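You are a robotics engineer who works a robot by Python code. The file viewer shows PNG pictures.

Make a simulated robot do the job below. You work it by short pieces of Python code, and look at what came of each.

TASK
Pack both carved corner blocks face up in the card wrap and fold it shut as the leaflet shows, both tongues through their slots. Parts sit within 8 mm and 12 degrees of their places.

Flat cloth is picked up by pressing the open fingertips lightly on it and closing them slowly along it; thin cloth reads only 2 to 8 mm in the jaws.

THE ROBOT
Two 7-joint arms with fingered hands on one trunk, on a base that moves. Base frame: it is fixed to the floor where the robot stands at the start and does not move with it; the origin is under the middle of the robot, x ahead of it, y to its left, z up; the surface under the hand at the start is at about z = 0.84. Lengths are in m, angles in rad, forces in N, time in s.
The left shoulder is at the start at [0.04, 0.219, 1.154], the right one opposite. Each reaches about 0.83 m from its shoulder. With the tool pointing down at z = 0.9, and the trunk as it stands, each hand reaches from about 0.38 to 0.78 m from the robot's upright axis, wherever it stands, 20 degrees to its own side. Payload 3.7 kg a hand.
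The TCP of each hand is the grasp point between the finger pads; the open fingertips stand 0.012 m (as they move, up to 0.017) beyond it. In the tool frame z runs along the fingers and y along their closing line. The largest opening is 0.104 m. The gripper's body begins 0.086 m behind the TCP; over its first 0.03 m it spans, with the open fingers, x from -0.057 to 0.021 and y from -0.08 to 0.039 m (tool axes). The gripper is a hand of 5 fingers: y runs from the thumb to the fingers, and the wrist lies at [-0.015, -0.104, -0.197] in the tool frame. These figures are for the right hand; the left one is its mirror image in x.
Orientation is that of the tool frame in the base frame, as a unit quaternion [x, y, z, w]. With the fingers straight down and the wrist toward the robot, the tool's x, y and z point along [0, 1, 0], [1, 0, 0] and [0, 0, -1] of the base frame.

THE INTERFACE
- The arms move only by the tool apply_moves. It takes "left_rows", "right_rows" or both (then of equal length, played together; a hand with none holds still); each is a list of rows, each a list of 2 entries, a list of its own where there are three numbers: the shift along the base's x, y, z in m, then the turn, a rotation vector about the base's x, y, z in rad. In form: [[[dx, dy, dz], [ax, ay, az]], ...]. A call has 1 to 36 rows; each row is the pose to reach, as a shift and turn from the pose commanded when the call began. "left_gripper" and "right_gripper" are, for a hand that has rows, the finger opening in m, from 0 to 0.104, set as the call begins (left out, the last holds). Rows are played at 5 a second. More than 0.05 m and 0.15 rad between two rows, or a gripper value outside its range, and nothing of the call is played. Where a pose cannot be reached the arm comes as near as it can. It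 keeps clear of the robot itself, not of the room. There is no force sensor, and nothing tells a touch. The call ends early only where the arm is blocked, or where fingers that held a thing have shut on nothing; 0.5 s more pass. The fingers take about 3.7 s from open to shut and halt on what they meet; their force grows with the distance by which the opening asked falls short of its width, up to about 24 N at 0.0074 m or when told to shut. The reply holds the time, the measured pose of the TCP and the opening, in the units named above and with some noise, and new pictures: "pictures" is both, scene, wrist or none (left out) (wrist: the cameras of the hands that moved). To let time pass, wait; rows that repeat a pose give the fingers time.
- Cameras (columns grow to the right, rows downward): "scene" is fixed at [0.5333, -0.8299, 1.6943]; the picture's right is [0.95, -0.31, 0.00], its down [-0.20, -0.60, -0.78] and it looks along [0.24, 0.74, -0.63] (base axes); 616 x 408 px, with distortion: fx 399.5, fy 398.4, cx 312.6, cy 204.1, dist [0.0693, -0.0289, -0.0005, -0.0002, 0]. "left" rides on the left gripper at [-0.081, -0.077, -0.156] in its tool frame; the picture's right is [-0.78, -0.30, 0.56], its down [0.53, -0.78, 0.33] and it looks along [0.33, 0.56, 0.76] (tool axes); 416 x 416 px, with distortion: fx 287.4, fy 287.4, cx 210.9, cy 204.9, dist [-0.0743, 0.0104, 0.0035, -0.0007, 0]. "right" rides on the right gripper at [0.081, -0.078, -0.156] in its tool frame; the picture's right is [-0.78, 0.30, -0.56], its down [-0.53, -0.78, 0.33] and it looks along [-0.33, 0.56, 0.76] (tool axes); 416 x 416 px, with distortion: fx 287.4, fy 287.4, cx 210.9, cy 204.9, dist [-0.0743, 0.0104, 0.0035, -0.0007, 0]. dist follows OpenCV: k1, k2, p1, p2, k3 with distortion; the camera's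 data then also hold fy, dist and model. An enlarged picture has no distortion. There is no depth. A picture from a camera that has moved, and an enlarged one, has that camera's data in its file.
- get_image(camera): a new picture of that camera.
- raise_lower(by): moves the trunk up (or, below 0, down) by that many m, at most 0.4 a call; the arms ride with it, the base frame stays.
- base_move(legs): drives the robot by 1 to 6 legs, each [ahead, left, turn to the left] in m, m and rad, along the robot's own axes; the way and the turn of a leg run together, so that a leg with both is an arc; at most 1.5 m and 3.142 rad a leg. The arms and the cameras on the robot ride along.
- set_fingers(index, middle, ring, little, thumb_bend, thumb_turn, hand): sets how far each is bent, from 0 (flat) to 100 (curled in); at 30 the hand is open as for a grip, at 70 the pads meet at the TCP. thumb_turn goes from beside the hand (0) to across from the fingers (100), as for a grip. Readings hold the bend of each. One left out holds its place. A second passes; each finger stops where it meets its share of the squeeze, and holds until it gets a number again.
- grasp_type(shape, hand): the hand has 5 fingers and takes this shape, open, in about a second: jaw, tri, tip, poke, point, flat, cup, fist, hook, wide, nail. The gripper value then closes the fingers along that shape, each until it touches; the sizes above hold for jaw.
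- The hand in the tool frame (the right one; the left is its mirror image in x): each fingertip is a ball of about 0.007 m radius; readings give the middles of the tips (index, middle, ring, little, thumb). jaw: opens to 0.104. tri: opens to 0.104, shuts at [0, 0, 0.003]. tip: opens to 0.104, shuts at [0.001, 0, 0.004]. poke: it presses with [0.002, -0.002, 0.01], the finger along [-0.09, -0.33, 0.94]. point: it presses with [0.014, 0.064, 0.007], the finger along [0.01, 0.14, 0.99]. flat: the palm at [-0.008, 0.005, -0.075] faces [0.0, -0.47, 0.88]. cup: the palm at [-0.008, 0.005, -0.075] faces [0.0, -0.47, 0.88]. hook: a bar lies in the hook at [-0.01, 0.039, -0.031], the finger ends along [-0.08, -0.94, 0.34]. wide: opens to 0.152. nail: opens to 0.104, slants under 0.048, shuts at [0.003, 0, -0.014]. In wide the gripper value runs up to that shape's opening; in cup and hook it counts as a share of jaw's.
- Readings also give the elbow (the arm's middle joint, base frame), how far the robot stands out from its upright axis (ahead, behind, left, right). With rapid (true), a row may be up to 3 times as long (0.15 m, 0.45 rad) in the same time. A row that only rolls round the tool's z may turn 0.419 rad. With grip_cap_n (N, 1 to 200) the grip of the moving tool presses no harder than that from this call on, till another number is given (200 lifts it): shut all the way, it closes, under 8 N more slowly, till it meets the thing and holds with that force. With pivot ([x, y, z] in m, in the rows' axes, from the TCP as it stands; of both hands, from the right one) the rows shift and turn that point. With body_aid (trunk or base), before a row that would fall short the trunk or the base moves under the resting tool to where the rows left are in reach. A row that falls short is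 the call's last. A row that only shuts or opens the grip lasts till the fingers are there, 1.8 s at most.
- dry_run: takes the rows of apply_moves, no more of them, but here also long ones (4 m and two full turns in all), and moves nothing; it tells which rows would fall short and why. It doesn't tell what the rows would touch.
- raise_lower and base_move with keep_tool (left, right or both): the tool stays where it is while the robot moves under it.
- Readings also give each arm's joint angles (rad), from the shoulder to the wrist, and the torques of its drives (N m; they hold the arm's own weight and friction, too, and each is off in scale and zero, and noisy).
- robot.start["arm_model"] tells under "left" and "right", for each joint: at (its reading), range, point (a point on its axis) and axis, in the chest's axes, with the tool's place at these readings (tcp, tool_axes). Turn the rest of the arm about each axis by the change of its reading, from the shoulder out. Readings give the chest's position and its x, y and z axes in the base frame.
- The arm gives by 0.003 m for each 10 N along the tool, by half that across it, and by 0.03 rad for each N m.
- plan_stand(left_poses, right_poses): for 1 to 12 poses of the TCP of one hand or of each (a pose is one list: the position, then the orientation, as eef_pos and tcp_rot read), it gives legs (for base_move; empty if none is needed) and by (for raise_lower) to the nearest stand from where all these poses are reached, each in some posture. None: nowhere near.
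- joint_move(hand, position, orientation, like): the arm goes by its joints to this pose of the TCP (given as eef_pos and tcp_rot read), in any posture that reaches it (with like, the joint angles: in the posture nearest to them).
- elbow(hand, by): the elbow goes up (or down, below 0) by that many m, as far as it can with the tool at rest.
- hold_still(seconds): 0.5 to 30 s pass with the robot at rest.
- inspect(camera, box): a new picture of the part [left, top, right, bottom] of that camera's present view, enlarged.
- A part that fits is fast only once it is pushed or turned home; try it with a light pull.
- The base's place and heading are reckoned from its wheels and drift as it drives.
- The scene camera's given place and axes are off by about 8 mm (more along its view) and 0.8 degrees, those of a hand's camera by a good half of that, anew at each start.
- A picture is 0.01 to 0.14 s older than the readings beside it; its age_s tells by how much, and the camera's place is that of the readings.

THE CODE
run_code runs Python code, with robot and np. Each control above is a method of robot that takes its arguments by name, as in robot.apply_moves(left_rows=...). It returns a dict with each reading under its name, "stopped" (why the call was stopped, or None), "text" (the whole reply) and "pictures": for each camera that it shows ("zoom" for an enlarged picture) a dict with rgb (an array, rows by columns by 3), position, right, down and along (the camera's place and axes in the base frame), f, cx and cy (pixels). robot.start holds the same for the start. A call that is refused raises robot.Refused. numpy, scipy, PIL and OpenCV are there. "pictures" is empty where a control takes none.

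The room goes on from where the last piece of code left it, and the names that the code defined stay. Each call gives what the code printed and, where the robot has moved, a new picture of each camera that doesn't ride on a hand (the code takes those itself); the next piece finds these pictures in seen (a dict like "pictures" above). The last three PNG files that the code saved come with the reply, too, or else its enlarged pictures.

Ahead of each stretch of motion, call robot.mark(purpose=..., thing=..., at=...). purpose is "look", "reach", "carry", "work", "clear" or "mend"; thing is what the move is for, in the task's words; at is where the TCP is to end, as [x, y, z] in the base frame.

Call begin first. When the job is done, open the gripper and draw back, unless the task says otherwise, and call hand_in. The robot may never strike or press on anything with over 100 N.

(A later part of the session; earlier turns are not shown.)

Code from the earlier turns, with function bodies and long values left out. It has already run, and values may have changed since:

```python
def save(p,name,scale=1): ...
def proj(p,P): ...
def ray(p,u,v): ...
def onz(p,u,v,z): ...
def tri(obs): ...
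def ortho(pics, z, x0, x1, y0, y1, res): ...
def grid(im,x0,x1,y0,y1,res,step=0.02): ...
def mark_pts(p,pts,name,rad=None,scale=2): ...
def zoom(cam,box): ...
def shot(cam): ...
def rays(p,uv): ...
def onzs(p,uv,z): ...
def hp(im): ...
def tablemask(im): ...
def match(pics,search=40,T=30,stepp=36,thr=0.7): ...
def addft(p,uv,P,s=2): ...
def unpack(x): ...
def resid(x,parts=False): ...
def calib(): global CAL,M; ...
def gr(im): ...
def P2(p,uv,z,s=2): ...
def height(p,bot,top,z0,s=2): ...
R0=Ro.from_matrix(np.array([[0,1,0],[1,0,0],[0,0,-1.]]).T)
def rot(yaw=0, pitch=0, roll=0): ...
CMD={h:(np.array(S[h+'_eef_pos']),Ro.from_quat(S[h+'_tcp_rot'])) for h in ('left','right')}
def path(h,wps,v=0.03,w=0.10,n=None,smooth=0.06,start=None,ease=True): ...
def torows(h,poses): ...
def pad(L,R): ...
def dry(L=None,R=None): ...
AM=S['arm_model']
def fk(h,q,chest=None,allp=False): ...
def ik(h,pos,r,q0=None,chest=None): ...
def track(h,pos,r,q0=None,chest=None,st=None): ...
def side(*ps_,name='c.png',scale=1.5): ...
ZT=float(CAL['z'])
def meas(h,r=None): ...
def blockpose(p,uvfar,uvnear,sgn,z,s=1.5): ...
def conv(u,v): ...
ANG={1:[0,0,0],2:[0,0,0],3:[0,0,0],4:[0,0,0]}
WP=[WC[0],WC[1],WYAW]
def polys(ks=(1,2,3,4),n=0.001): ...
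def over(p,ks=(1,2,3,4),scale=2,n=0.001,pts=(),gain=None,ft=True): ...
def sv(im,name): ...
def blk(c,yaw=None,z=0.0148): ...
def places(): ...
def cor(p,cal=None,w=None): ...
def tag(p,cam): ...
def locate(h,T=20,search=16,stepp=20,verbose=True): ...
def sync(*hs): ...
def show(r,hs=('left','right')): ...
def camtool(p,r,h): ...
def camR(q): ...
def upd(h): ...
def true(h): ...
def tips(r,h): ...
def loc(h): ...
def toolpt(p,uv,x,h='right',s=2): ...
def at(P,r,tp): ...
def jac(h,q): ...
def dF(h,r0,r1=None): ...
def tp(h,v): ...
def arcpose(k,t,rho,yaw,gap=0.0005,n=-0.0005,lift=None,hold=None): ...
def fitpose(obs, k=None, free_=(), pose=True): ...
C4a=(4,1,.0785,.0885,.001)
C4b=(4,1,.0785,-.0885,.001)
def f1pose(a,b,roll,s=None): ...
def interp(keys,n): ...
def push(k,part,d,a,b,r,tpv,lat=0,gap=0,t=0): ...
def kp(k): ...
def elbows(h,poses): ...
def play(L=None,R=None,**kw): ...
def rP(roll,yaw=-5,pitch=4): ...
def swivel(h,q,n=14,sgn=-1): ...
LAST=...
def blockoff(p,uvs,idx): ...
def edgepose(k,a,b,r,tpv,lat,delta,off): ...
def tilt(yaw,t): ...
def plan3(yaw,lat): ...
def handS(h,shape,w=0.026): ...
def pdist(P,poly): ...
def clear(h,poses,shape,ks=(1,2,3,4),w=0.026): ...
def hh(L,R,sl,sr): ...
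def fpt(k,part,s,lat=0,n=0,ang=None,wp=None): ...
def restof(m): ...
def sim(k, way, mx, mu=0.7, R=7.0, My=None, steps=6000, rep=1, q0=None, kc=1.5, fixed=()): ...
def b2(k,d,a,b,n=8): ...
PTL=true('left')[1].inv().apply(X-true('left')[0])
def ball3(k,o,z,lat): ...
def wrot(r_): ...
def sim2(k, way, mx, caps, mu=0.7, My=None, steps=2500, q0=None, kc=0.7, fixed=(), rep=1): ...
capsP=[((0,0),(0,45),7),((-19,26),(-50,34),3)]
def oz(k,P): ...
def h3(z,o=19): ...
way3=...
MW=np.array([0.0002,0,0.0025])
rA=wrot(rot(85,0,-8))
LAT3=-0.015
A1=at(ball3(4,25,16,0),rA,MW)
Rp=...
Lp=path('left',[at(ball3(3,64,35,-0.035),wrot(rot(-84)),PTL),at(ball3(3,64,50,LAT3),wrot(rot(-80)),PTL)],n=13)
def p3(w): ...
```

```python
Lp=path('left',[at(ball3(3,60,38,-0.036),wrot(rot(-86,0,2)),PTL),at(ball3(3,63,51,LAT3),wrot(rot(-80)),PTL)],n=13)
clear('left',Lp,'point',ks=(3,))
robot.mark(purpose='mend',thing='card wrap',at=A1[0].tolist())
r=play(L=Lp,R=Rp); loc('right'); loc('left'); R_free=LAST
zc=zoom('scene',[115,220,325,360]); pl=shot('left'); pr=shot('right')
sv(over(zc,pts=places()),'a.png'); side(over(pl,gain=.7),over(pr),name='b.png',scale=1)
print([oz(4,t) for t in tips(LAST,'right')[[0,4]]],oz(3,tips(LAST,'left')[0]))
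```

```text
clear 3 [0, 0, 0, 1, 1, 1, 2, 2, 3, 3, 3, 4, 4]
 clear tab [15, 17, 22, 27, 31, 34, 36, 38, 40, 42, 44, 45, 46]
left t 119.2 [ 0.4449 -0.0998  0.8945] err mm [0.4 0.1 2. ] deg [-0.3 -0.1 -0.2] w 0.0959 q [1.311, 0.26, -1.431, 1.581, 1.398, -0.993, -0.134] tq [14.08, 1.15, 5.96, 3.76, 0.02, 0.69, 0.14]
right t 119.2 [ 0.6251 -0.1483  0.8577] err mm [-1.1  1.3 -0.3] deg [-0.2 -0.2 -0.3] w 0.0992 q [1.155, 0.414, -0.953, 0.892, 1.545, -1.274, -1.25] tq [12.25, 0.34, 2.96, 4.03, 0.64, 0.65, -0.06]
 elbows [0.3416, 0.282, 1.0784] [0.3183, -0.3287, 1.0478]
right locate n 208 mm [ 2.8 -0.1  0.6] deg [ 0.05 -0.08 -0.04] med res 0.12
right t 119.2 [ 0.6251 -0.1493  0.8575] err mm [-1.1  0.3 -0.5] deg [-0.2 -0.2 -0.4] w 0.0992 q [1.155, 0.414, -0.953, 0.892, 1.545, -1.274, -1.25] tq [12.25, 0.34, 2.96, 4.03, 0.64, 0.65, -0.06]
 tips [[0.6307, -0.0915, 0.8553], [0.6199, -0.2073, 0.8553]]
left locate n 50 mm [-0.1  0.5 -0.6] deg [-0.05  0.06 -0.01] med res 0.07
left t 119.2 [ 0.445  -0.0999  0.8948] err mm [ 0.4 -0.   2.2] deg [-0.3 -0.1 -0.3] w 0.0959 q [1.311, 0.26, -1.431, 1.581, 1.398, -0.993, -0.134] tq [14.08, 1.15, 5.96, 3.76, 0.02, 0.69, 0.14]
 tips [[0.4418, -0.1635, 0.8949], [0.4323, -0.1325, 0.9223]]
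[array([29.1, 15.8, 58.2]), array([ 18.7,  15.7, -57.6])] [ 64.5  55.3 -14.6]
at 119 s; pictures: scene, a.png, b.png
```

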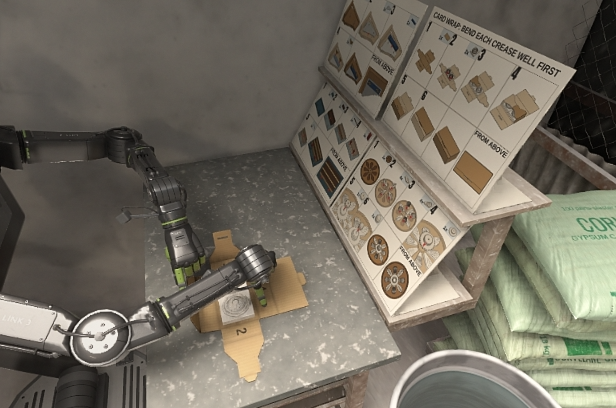

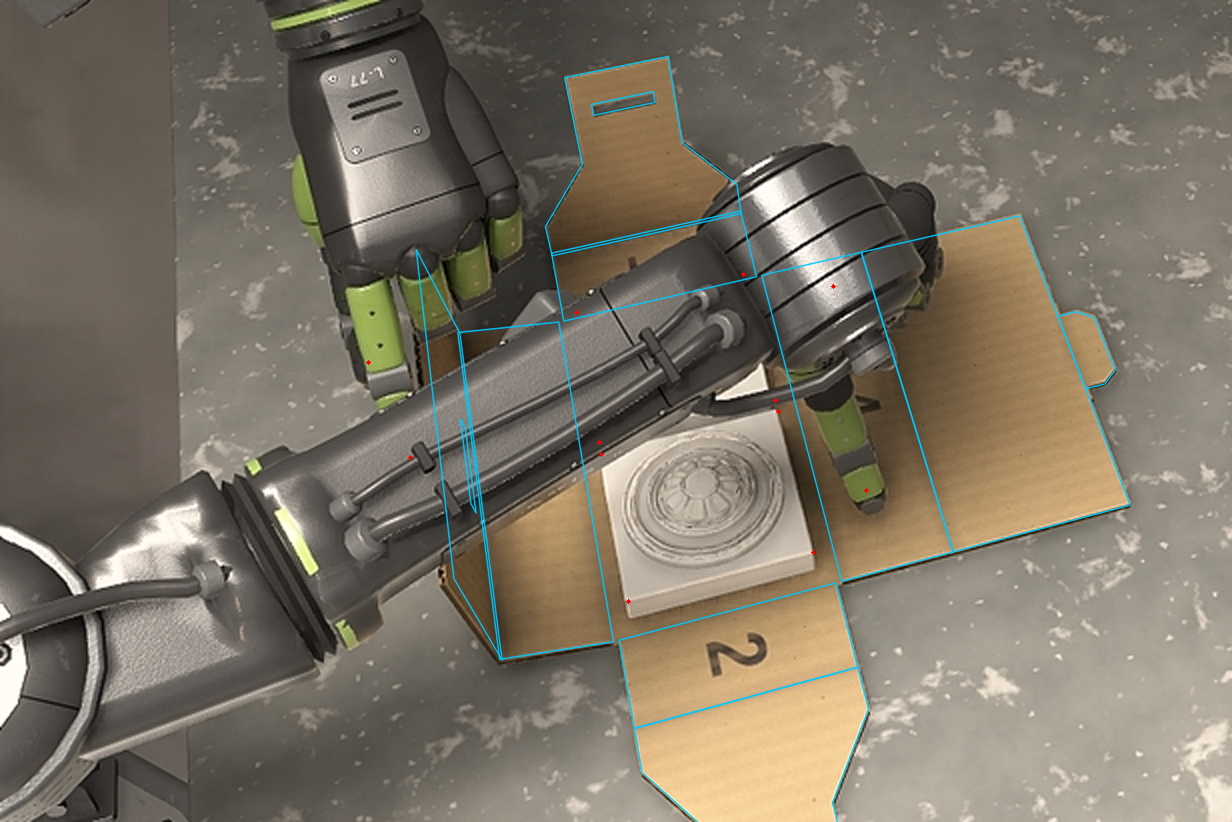

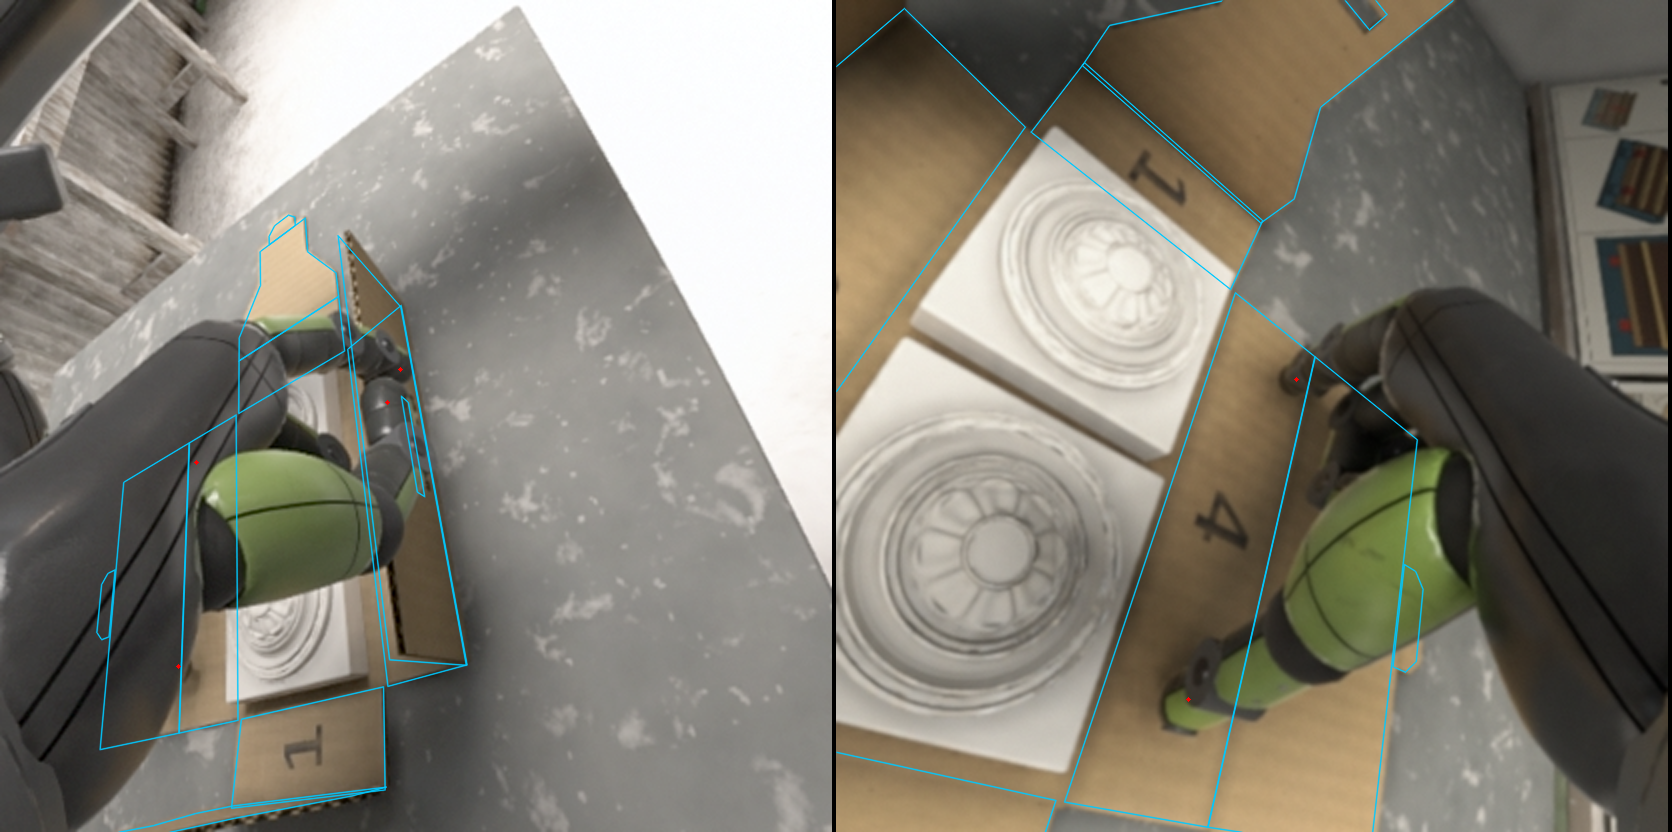

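```python
sync('left','right')
A2=(CMD['right'][0]+[0,0,-0.0125],rA)
Rp=path('right',[A2],n=4)
robot.mark(purpose='reach',thing='card wrap',at=A2[0].tolist())
r=play(R=Rp); print(dF('right',R_free), np.array(r['right_fingertips'])[[0,4]]); R_anch=r; L_free=r
w0=oz(3,tp('left',PTL)); print(w0)
ws=interp([(w0[0],w0[1],0),(52,51,0),(43,46,0),(35,39.5,0),(28.6,32,0),(23,25,0),(18.6,18.5,0)],12)
Lp=[p3(w) for w in ws]
robot.mark(purpose='work',thing='flap 3 upper crease',at=Lp[-1][0].tolist())
r=play(L=Lp); print(dF('left',L_free),dF('right',R_free))
zc=zoom('scene',[115,220,325,360]); pl=shot('left'); pr=shot('right'); ANG[3]=[2,155,0]
sv(over(zc,pts=places()),'a.png'); side(over(pl,gain=.7),over(pr),name='b.png',scale=1)
print([oz(4,t) for t in tips(LAST,'right')[[0,4]]],oz(3,tips(LAST,'left')[0]))
```

```text
right t 120.5 [ 0.6262 -0.1485  0.8496] err mm [1.1 0.8 4.6] deg [ 0.1 -0.3 -0.2] w 0.0925 q [1.143, 0.403, -0.948, 0.867, 1.545, -1.26, -1.276] tq [9.74, -0.54, 1.37, 2.4, -0.01, 0.42, -0.1]
 elbows [0.3428, 0.2806, 1.0765] [0.3136, -0.327, 1.0446]
[-0.6 -0.1  5.8] [[ 0.0003  0.0581  0.002 ]
 [-0.0003 -0.0605  0.001 ]]
[ 63.3  53.7 -14.8]
left t 123.5 [ 0.4879 -0.0999  0.8625] err mm [-1.1  0.1  2.4] deg [-0.5  0.2 -0.4] w 0.0959 q [1.257, 0.194, -1.412, 1.339, 1.468, -0.969, -0.356] tq [14.06, 1.67, 4.16, 2.68, -0.8, 0.51, 0.17]
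 elbows [0.3421, 0.2602, 1.0618] [0.3136, -0.327, 1.0446]
[-2.3 -1.1  2.8] [1.6 3.3 6.1]
[array([29.3,  9.9, 56. ]), array([ 19.8,   9.3, -56.7])] [ 20.6  23.5 -15.5]
at 124 s; pictures: scene, a.png, b.png
```

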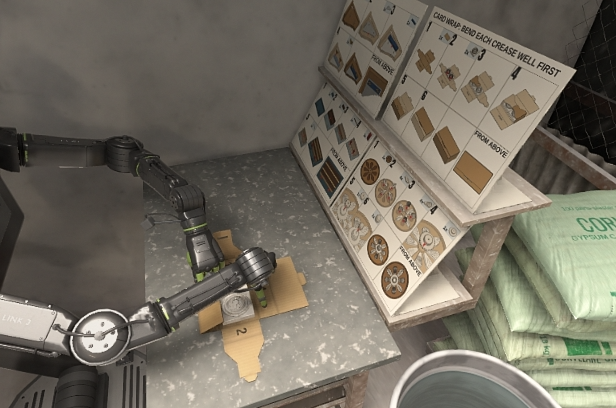

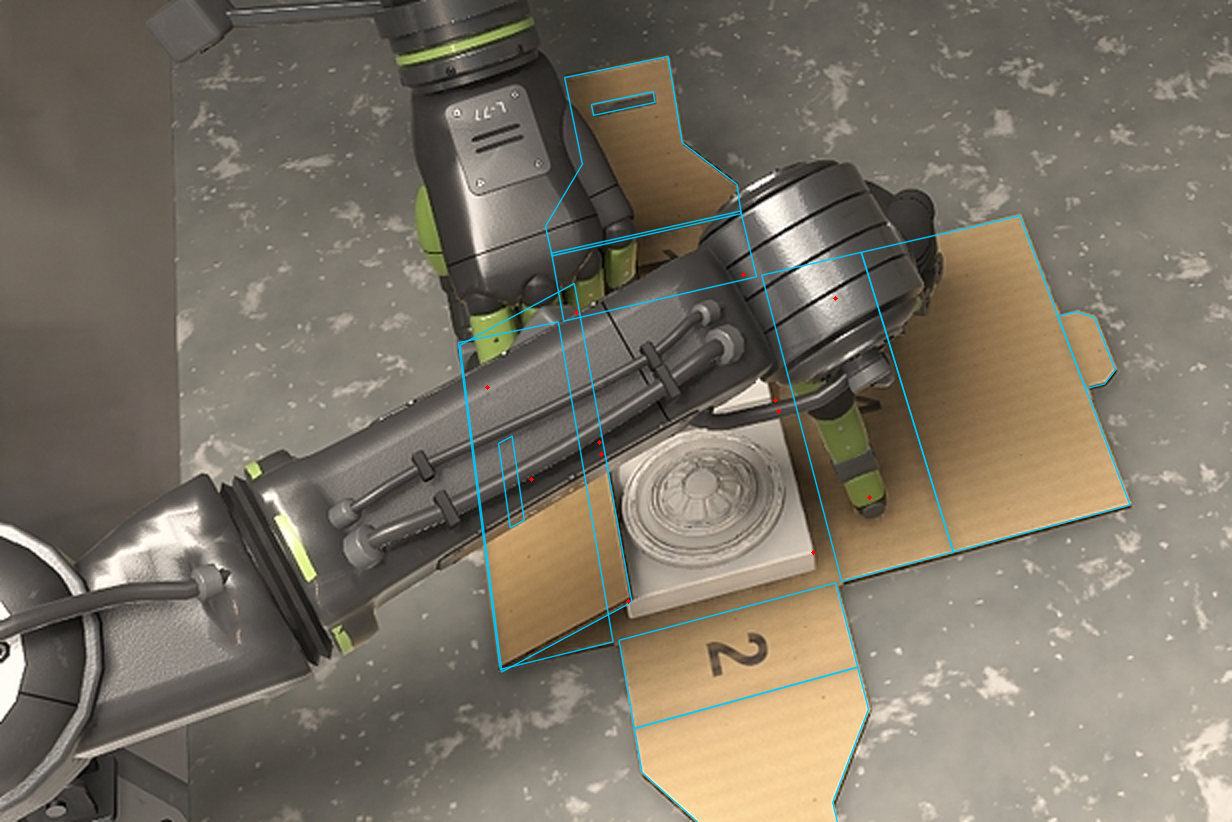

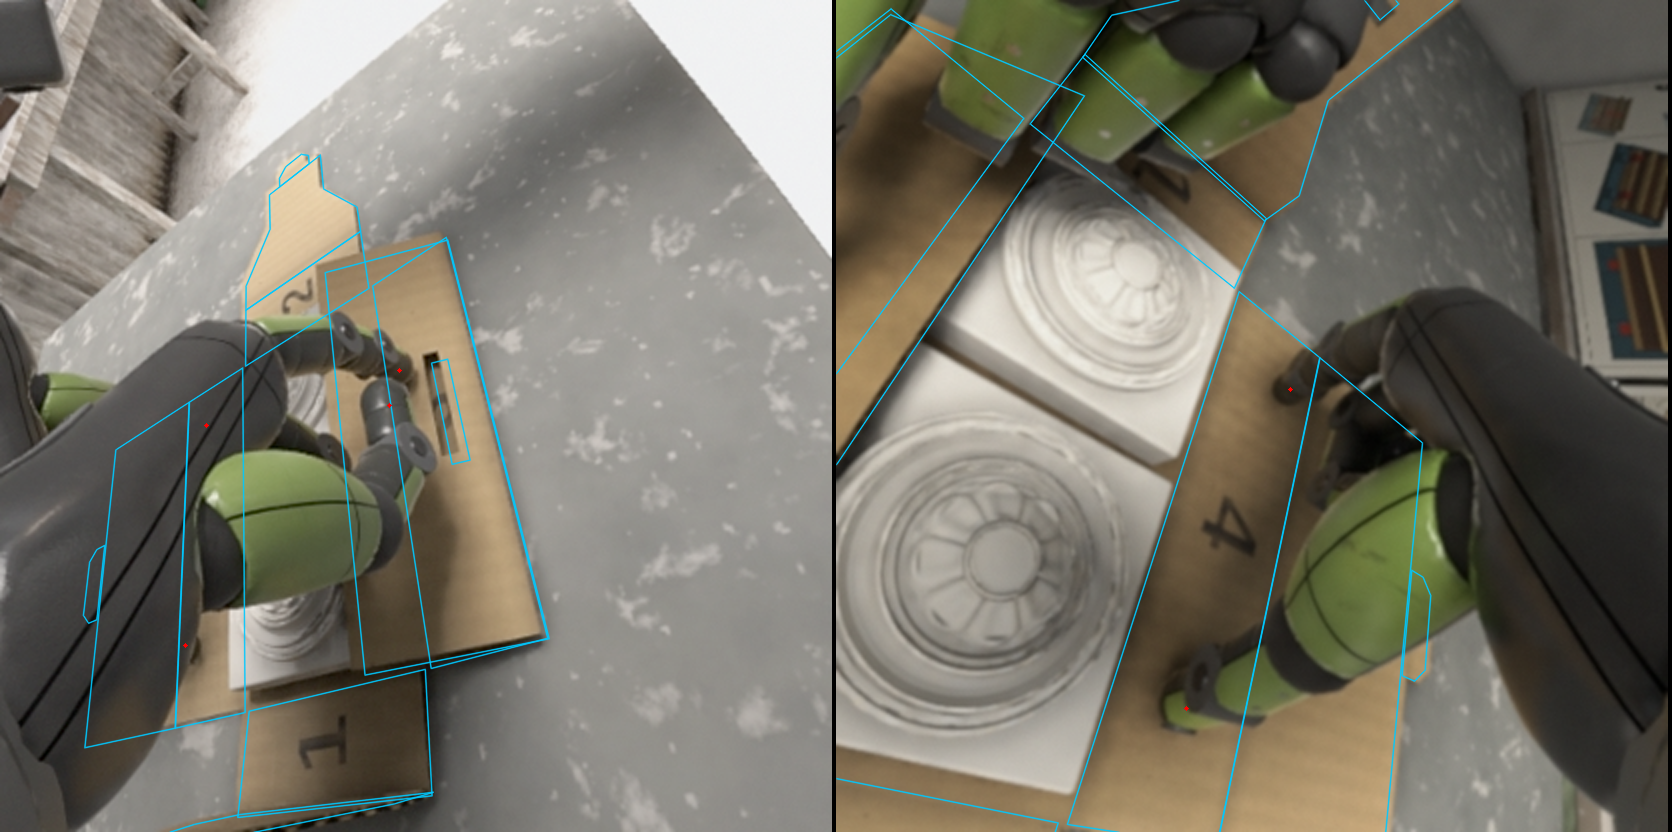

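```python
fitpose([(pl,(317,266),(3,1,0.06,-0.0885,-0.001)),(pl,(351,670),(3,1,0.06,0.0885,-0.001)),(pl,(545,634),(3,1,0,0.0885,-0.001)),(pl,(440,235),(3,1,0,-0.0885,-0.001)),(zc,(630,596),(3,1,0.06,-0.0885,-0.001)),(zc,(499,666),(3,1,0,-0.0885,-0.001)),(zc,(1020,214),C4a),(zc,(1130,504),C4b)],k=3,free_=(0,1))
z1=zoom('scene',[185,300,245,340]); z2=zoom('right',[0,60,200,260]); side(over(z1,ks=(3,),n=-0.001),over(z2,ks=(3,),n=-0.001,gain=.7),name='a.png',scale=1)
```

```text
WP [ 0.5545 -0.1498 -0.0113] ang [  5.8 150.6   0. ] res [-0.1 -0.3  1.2  0.7 -0.6  0.3  0.5 -0.9 -0.  -0.4  0.6  0.  -0.1  0.5  0.6 -0.1]
at 126 s; pictures: none, as the robot has not moved
```

```python
Lp=path('left',[(CMD['left'][0]+[0.0005,0,-0.005],CMD['left'][1])],n=2)
r=play(L=Lp,quiet=True); print(dF('left',L_free))
zc=zoom('scene',[115,220,325,360]); pl=shot('left'); ANG[3]=[2,159,0]; imA=over(pl,gain=.7,n=-0.001)
ws=interp([(18.6,14,0),(22,27,0),(31,42,0),(42,58,0),(46,74,0),(42,82,0)],9)
Lp=[p3(w) for w in ws]
robot.mark(purpose='clear',thing='flap 3',at=Lp[-1][0].tolist())
r=play(L=Lp,quiet=True)
d=np.array([-0.016,0.0015,0])
robot.mark(purpose='mend',thing='card wrap',at=(A2[0]+[-0.128,0.008,0]).tolist())
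r=play(L=path('left',[(CMD['left'][0]+d*0.7,CMD['left'][1])],n=3),R=path('right',[(A2[0]+d,rA)],n=3)); print(dF('right',R_free))
zc=zoom('scene',[115,220,325,360]); pl=shot('left'); pr=shot('right'); ANG[3]=[9,88,0]
sv(over(zc,pts=places()),'a.png'); side(imA,over(pr),name='b.png',scale=1)
```

```text
elbows [0.34, 0.2626, 1.0603] [0.3161, -0.329, 1.0413]
[-1.2 -1.9  3.9]
 elbows [0.3488, 0.2712, 1.0941] [0.3161, -0.329, 1.0413]
left t 133.4 [ 0.456  -0.0994  0.9224] err mm [ 1.2  0.3 -1.2] deg [ 0.2  0.2 -0.1] w 0.096 q [1.354, 0.244, -1.393, 1.545, 1.449, -1.051, -0.15] tq [14.14, 0.45, 5.92, 3.24, 0.17, 0.67, 0.08]
right t 133.4 [ 0.6112 -0.1468  0.8532] err mm [2.1 1.  8.2] deg [ 0.7 -0.9 -0.4] w 0.0859 q [1.103, 0.459, -0.939, 1.005, 1.538, -1.244, -1.206] tq [7.4, 0.26, 0.56, 2.09, -0.11, -1.37, -0.11]
 elbows [0.3467, 0.2773, 1.0926] [0.3044, -0.3448, 1.0351]
[6.2 2.9 6.2]
at 134 s; pictures: scene, a.png, b.png
```

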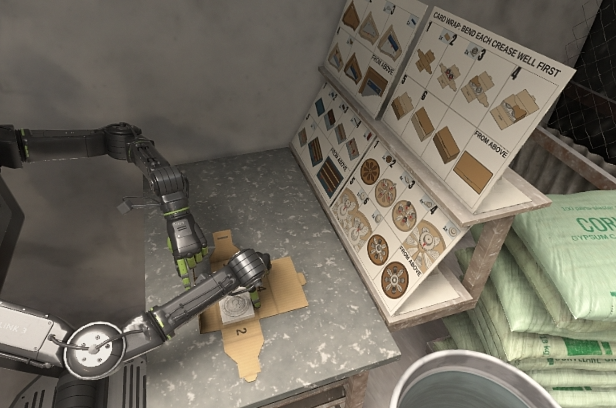

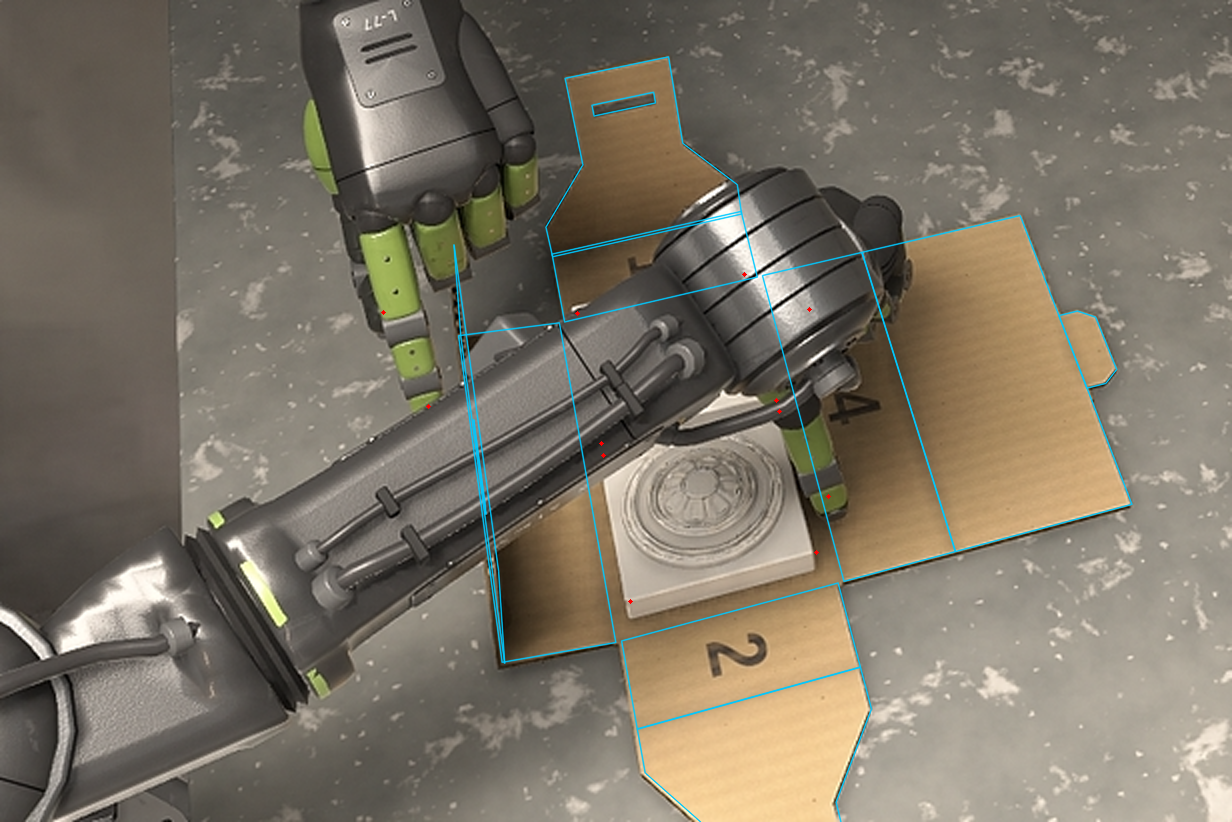

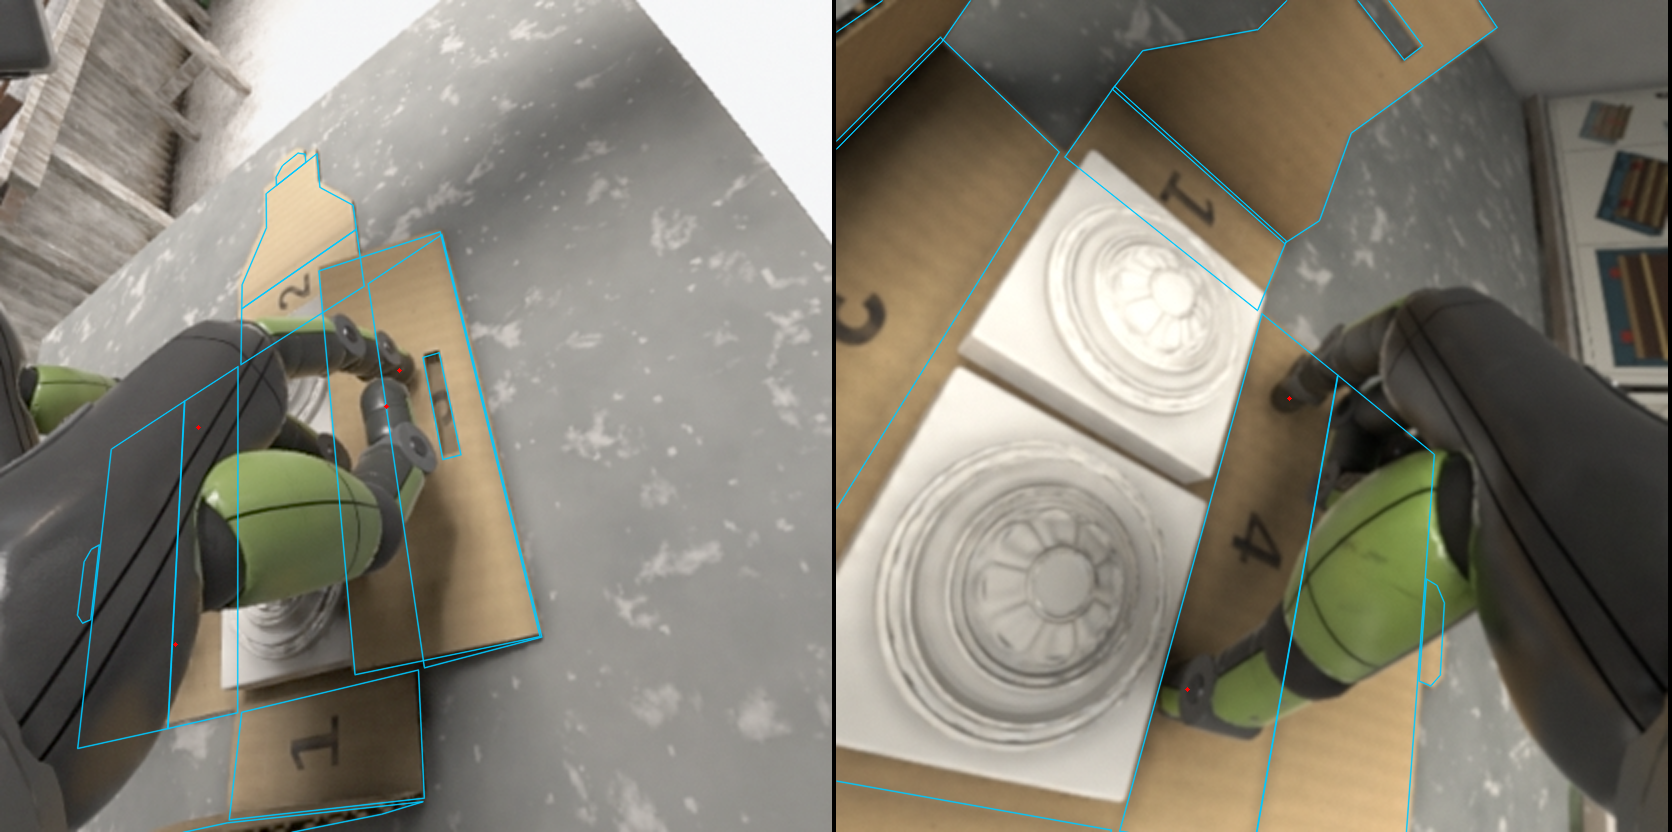

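```python
side(over(pl,gain=.7),name='b.png',scale=1.3)
rD=wrot(rot(-93))
D0=at(ball3(3,30,15,0),rD,PTL)
Lp=path('left',[at(ball3(3,24,80,-0.005),wrot(rot(-88)),PTL),at(ball3(3,22,50,0),rD,PTL),at(ball3(3,24,20,0),rD,PTL),D0],n=9)
clear('left',Lp,'point',ks=(1,3)); hh(Lp,[CMD['right']]*9,'point','nail')
print(elbows('left',Lp+[(D0[0]+[-0.065,0.007,0],rD),(D0[0]+[-0.135,0.014,0],rD)])[0].round(3))
```

```text
clear 1 [65, 61, 58, 51, 42, 36, 24, 14, 12]
 clear 3 [15, 10, 8, 6, 5, 4, 1, -3, -6]
 clear tab [76, 76, 75, 68, 54, 39, 24, 13, 10]
 hands [44, 42, 41, 37, 30, 26, 27, 30, 32]
[[0.346 0.277 1.091]
 [0.347 0.272 1.09 ]
 [0.348 0.266 1.089]
 [0.348 0.259 1.085]
 [0.347 0.254 1.078]
 [0.345 0.251 1.071]
 [0.343 0.25  1.063]
 [0.341 0.252 1.057]
 [0.34  0.253 1.055]
 [0.33  0.292 1.047]
 [0.319 0.317 1.037]]
at 134 s; pictures: b.png
```

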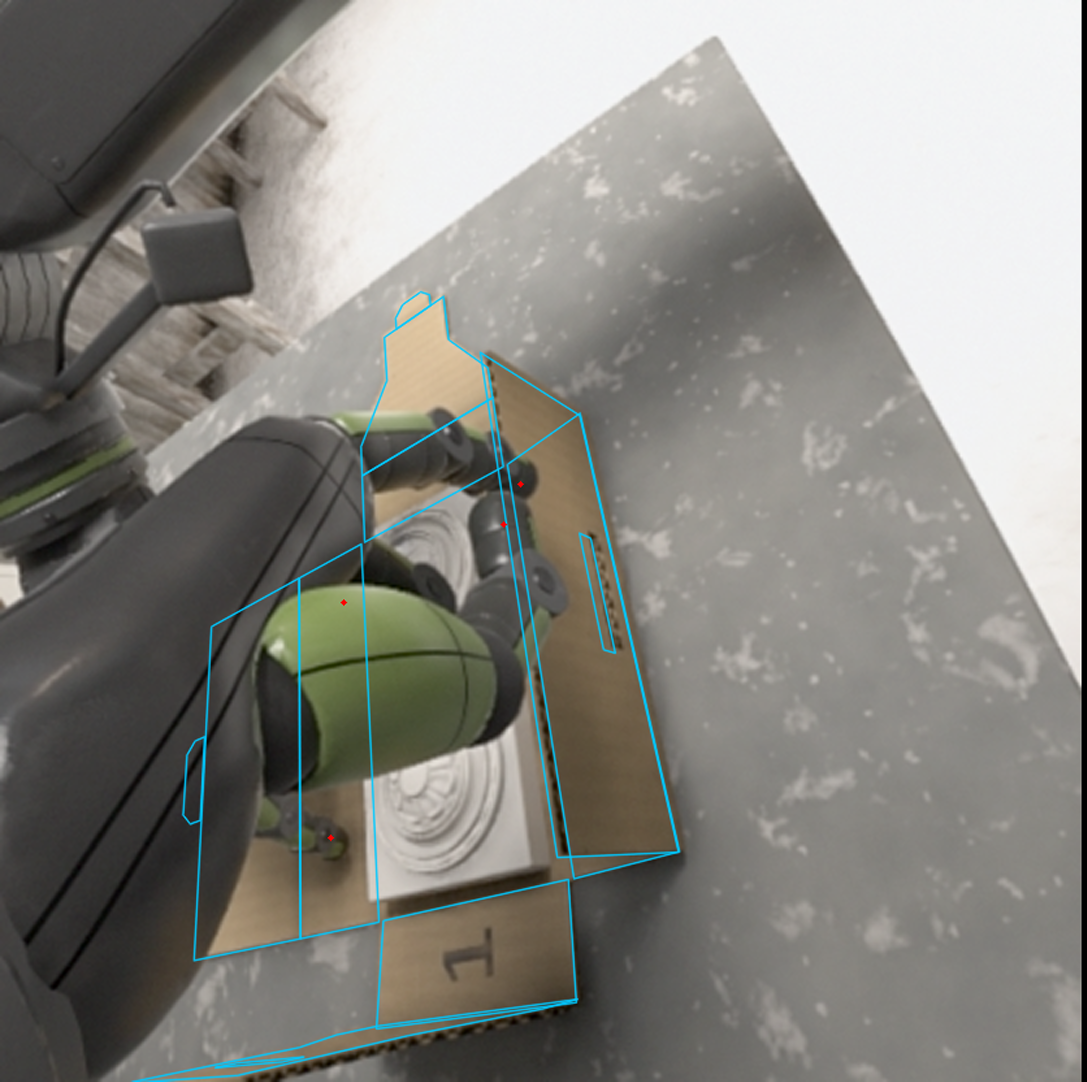

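```python
sync('left')
rD=wrot(rot(-91,0,-9))
D0=at(ball3(3,29,15,0),rD,PTL)
Lp=path('left',[at(ball3(3,24,80,-0.005),wrot(rot(-86,0,-3)),PTL),at(ball3(3,22,50,0),rD,PTL),at(ball3(3,25,22,0),rD,PTL),D0],n=9)
Rup=(CMD['right'][0]+[0.010,0,0.028],wrot(rot(85,0,-4)))
Rp=path('right',[(CMD['right'][0]+[0.002,0,0.014],rA),Rup],n=9)
clear('left',Lp,'point',ks=(1,3)); hh(Lp,Rp,'point','nail')
robot.mark(purpose='mend',thing='card wrap',at=(D0[0]+[-0.135,0.014,0]).tolist())
r=play(L=Lp,R=Rp,rg=0.048); L_free=r
dd=np.array([-0.135,0.0145,0])
r=play(L=path('left',[(D0[0]+dd*0.3,rD)],n=5)); print(dF('left',L_free))
zc=zoom('scene',[115,220,325,360]); pl=shot('left'); pr=shot('right')
sv(over(zc,ks=()),'a.png'); side(over(pl,gain=.7,ks=()),over(pr,ks=()),name='b.png',scale=1)
```

```text
clear 1 [64, 58, 55, 47, 38, 29, 18, 6, 2]
 clear 3 [13, 8, 8, 5, 5, 6, 3, 2, 0]
 clear tab [75, 75, 74, 65, 54, 41, 26, 14, 10]
 hands [45, 44, 40, 31, 27, 23, 26, 35, 39]
left t 136.8 [ 0.4899 -0.0867  0.8552] err mm [-1.5  0.4  0.5] deg [ 0.2 -0.   0.1] w 0.096 q [1.241, 0.113, -1.339, 1.065, 1.731, -1.173, -0.735] tq [15.64, 0.69, 4.88, 4.61, 0.54, 0.37, 0.17]
right t 136.8 [ 0.6195 -0.1488  0.8737] err mm [ 0.4 -1.   0.7] deg [ 0.  -0.3 -0.1] w 0.0488 q [1.194, 0.389, -0.937, 0.841, 1.564, -1.36, -1.234] tq [12.58, 0.19, 2.74, 3.83, 0.72, 0.46, -0.05]
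 elbows [0.3407, 0.2373, 1.056] [0.3226, -0.3205, 1.0551]
left t 138.2 [ 0.4509 -0.0825  0.8559] err mm [0.  0.2 1.2] deg [ 0.  -0.1  0.2] w 0.0001 q [1.211, 0.211, -1.358, 1.316, 1.667, -1.126, -0.576] tq [13.91, 0.04, 5.08, 4.42, 0.72, 0.23, 0.07]
 elbows [0.3388, 0.2676, 1.0471] [0.3226, -0.3205, 1.0551]
[1.1 0.8 1.4]
at 138 s; pictures: scene, a.png, b.png
```

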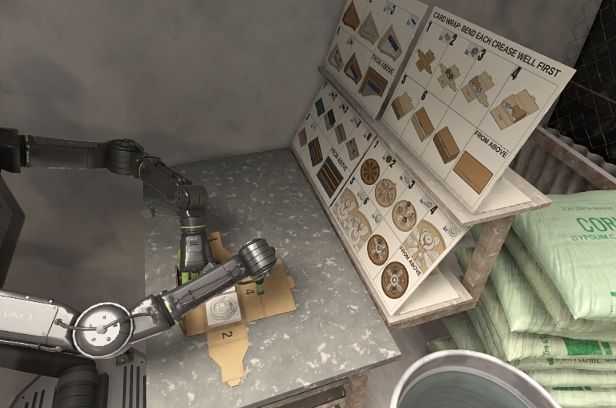

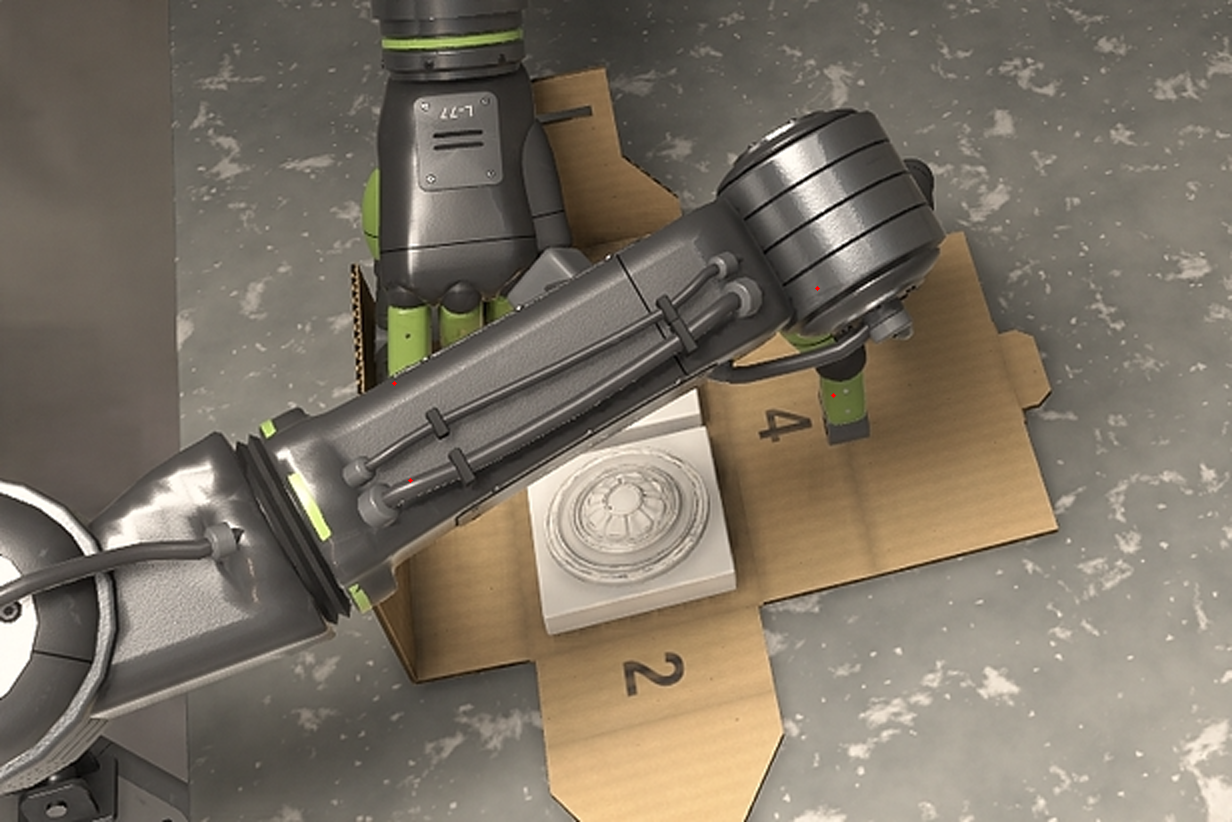

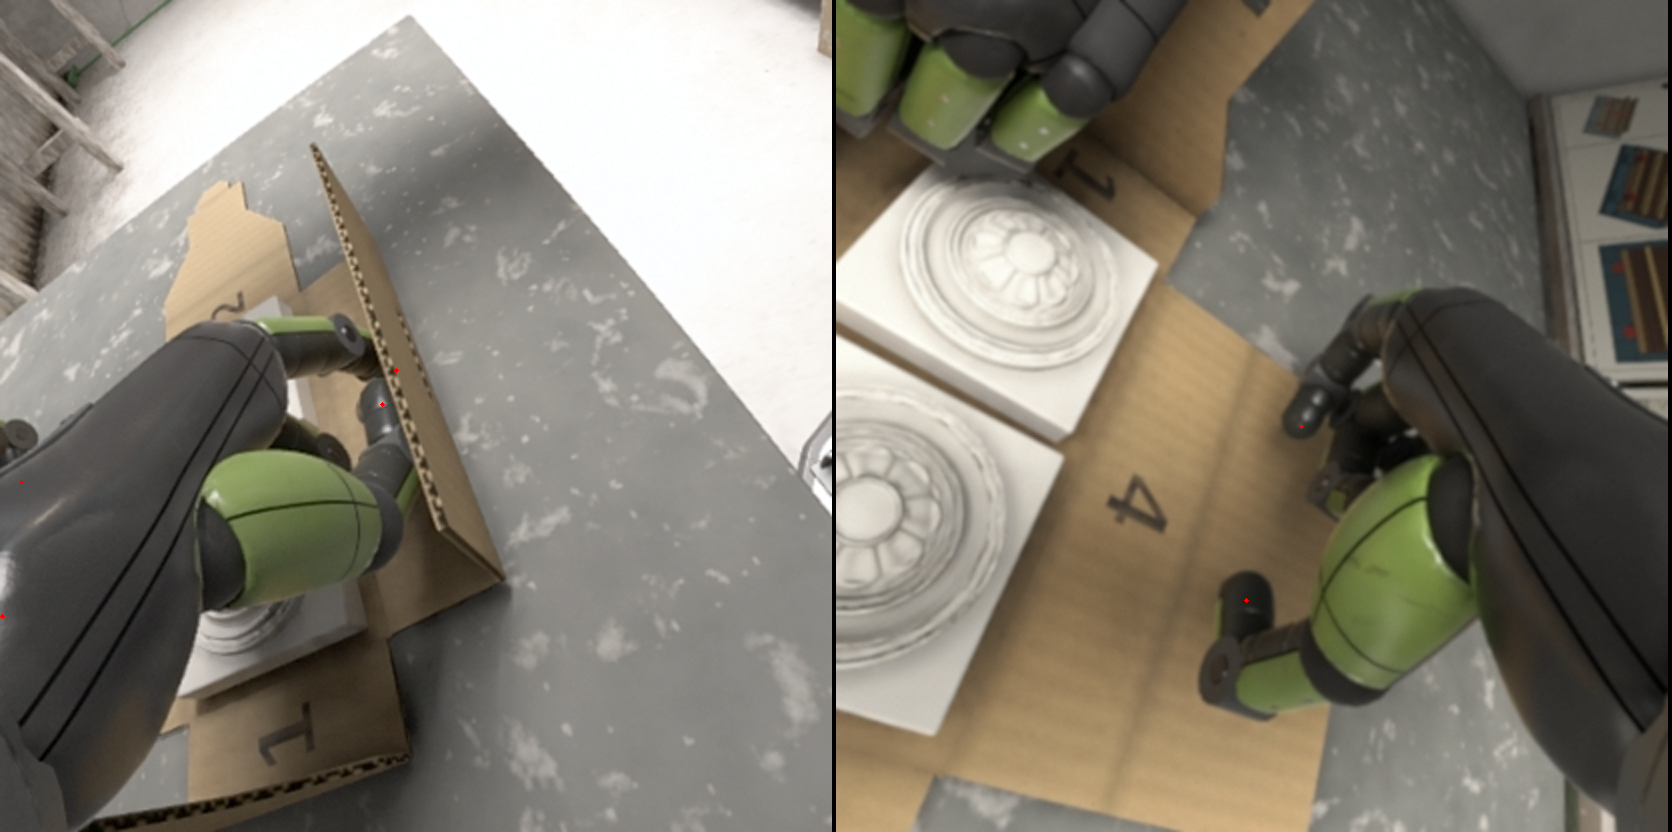

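```python
fitpose([(zc,(960,232),C4a),(zc,(1057,528),C4b),(zc,(762,603),(4,0,0,-0.0885,0.001)),(pl,(313,144),(3,1,0.06,-0.0885,0)),(pl,(440,527),(3,1,0.06,0.0885,0)),(pl,(504,580),(3,1,0,0.0885,-0.001))],k=3,free_=(0,1))
print(oz(3,tips(LAST,'left')[0]))
tg=np.array([0.430,-0.134]); d=np.r_[tg-np.array(WP[:2]),0]; print(d)
Lp=path('left',[(CMD['left'][0]+d,rD)],n=9)
r=play(L=Lp)
zc=zoom('scene',[95,230,305,370]); pl=shot('left'); pr=shot('right'); WP[:2]=tg
sv(over(zc,pts=places()),'a.png'); side(over(pl,gain=.7),over(pr),name='b.png',scale=1)
```

```text
WP [ 0.5223 -0.1484 -1.3077] ang [ 7.2 77.5  0. ] res [ 0.4  0.4  0.   0.4  0.2 -0.4 -0.9 -0.2  0.9  0.3  0.6 -0.1]
[38.3 18.7  1.4]
[-0.0923  0.0144  0.    ]
left t 140.4 [ 0.3578 -0.0678  0.8542] err mm [-0.8  0.5 -0.5] deg [ 0.1 -0.   0.2] w 0.096 q [1.178, 0.372, -1.433, 1.758, 1.518, -1.035, -0.262] tq [11.85, 0.76, 5.4, 4.53, 0.64, 0.54, 0.07]
 elbows [0.3211, 0.3179, 1.039] [0.3203, -0.3247, 1.0547]
at 140 s; pictures: scene, a.png, b.png
```

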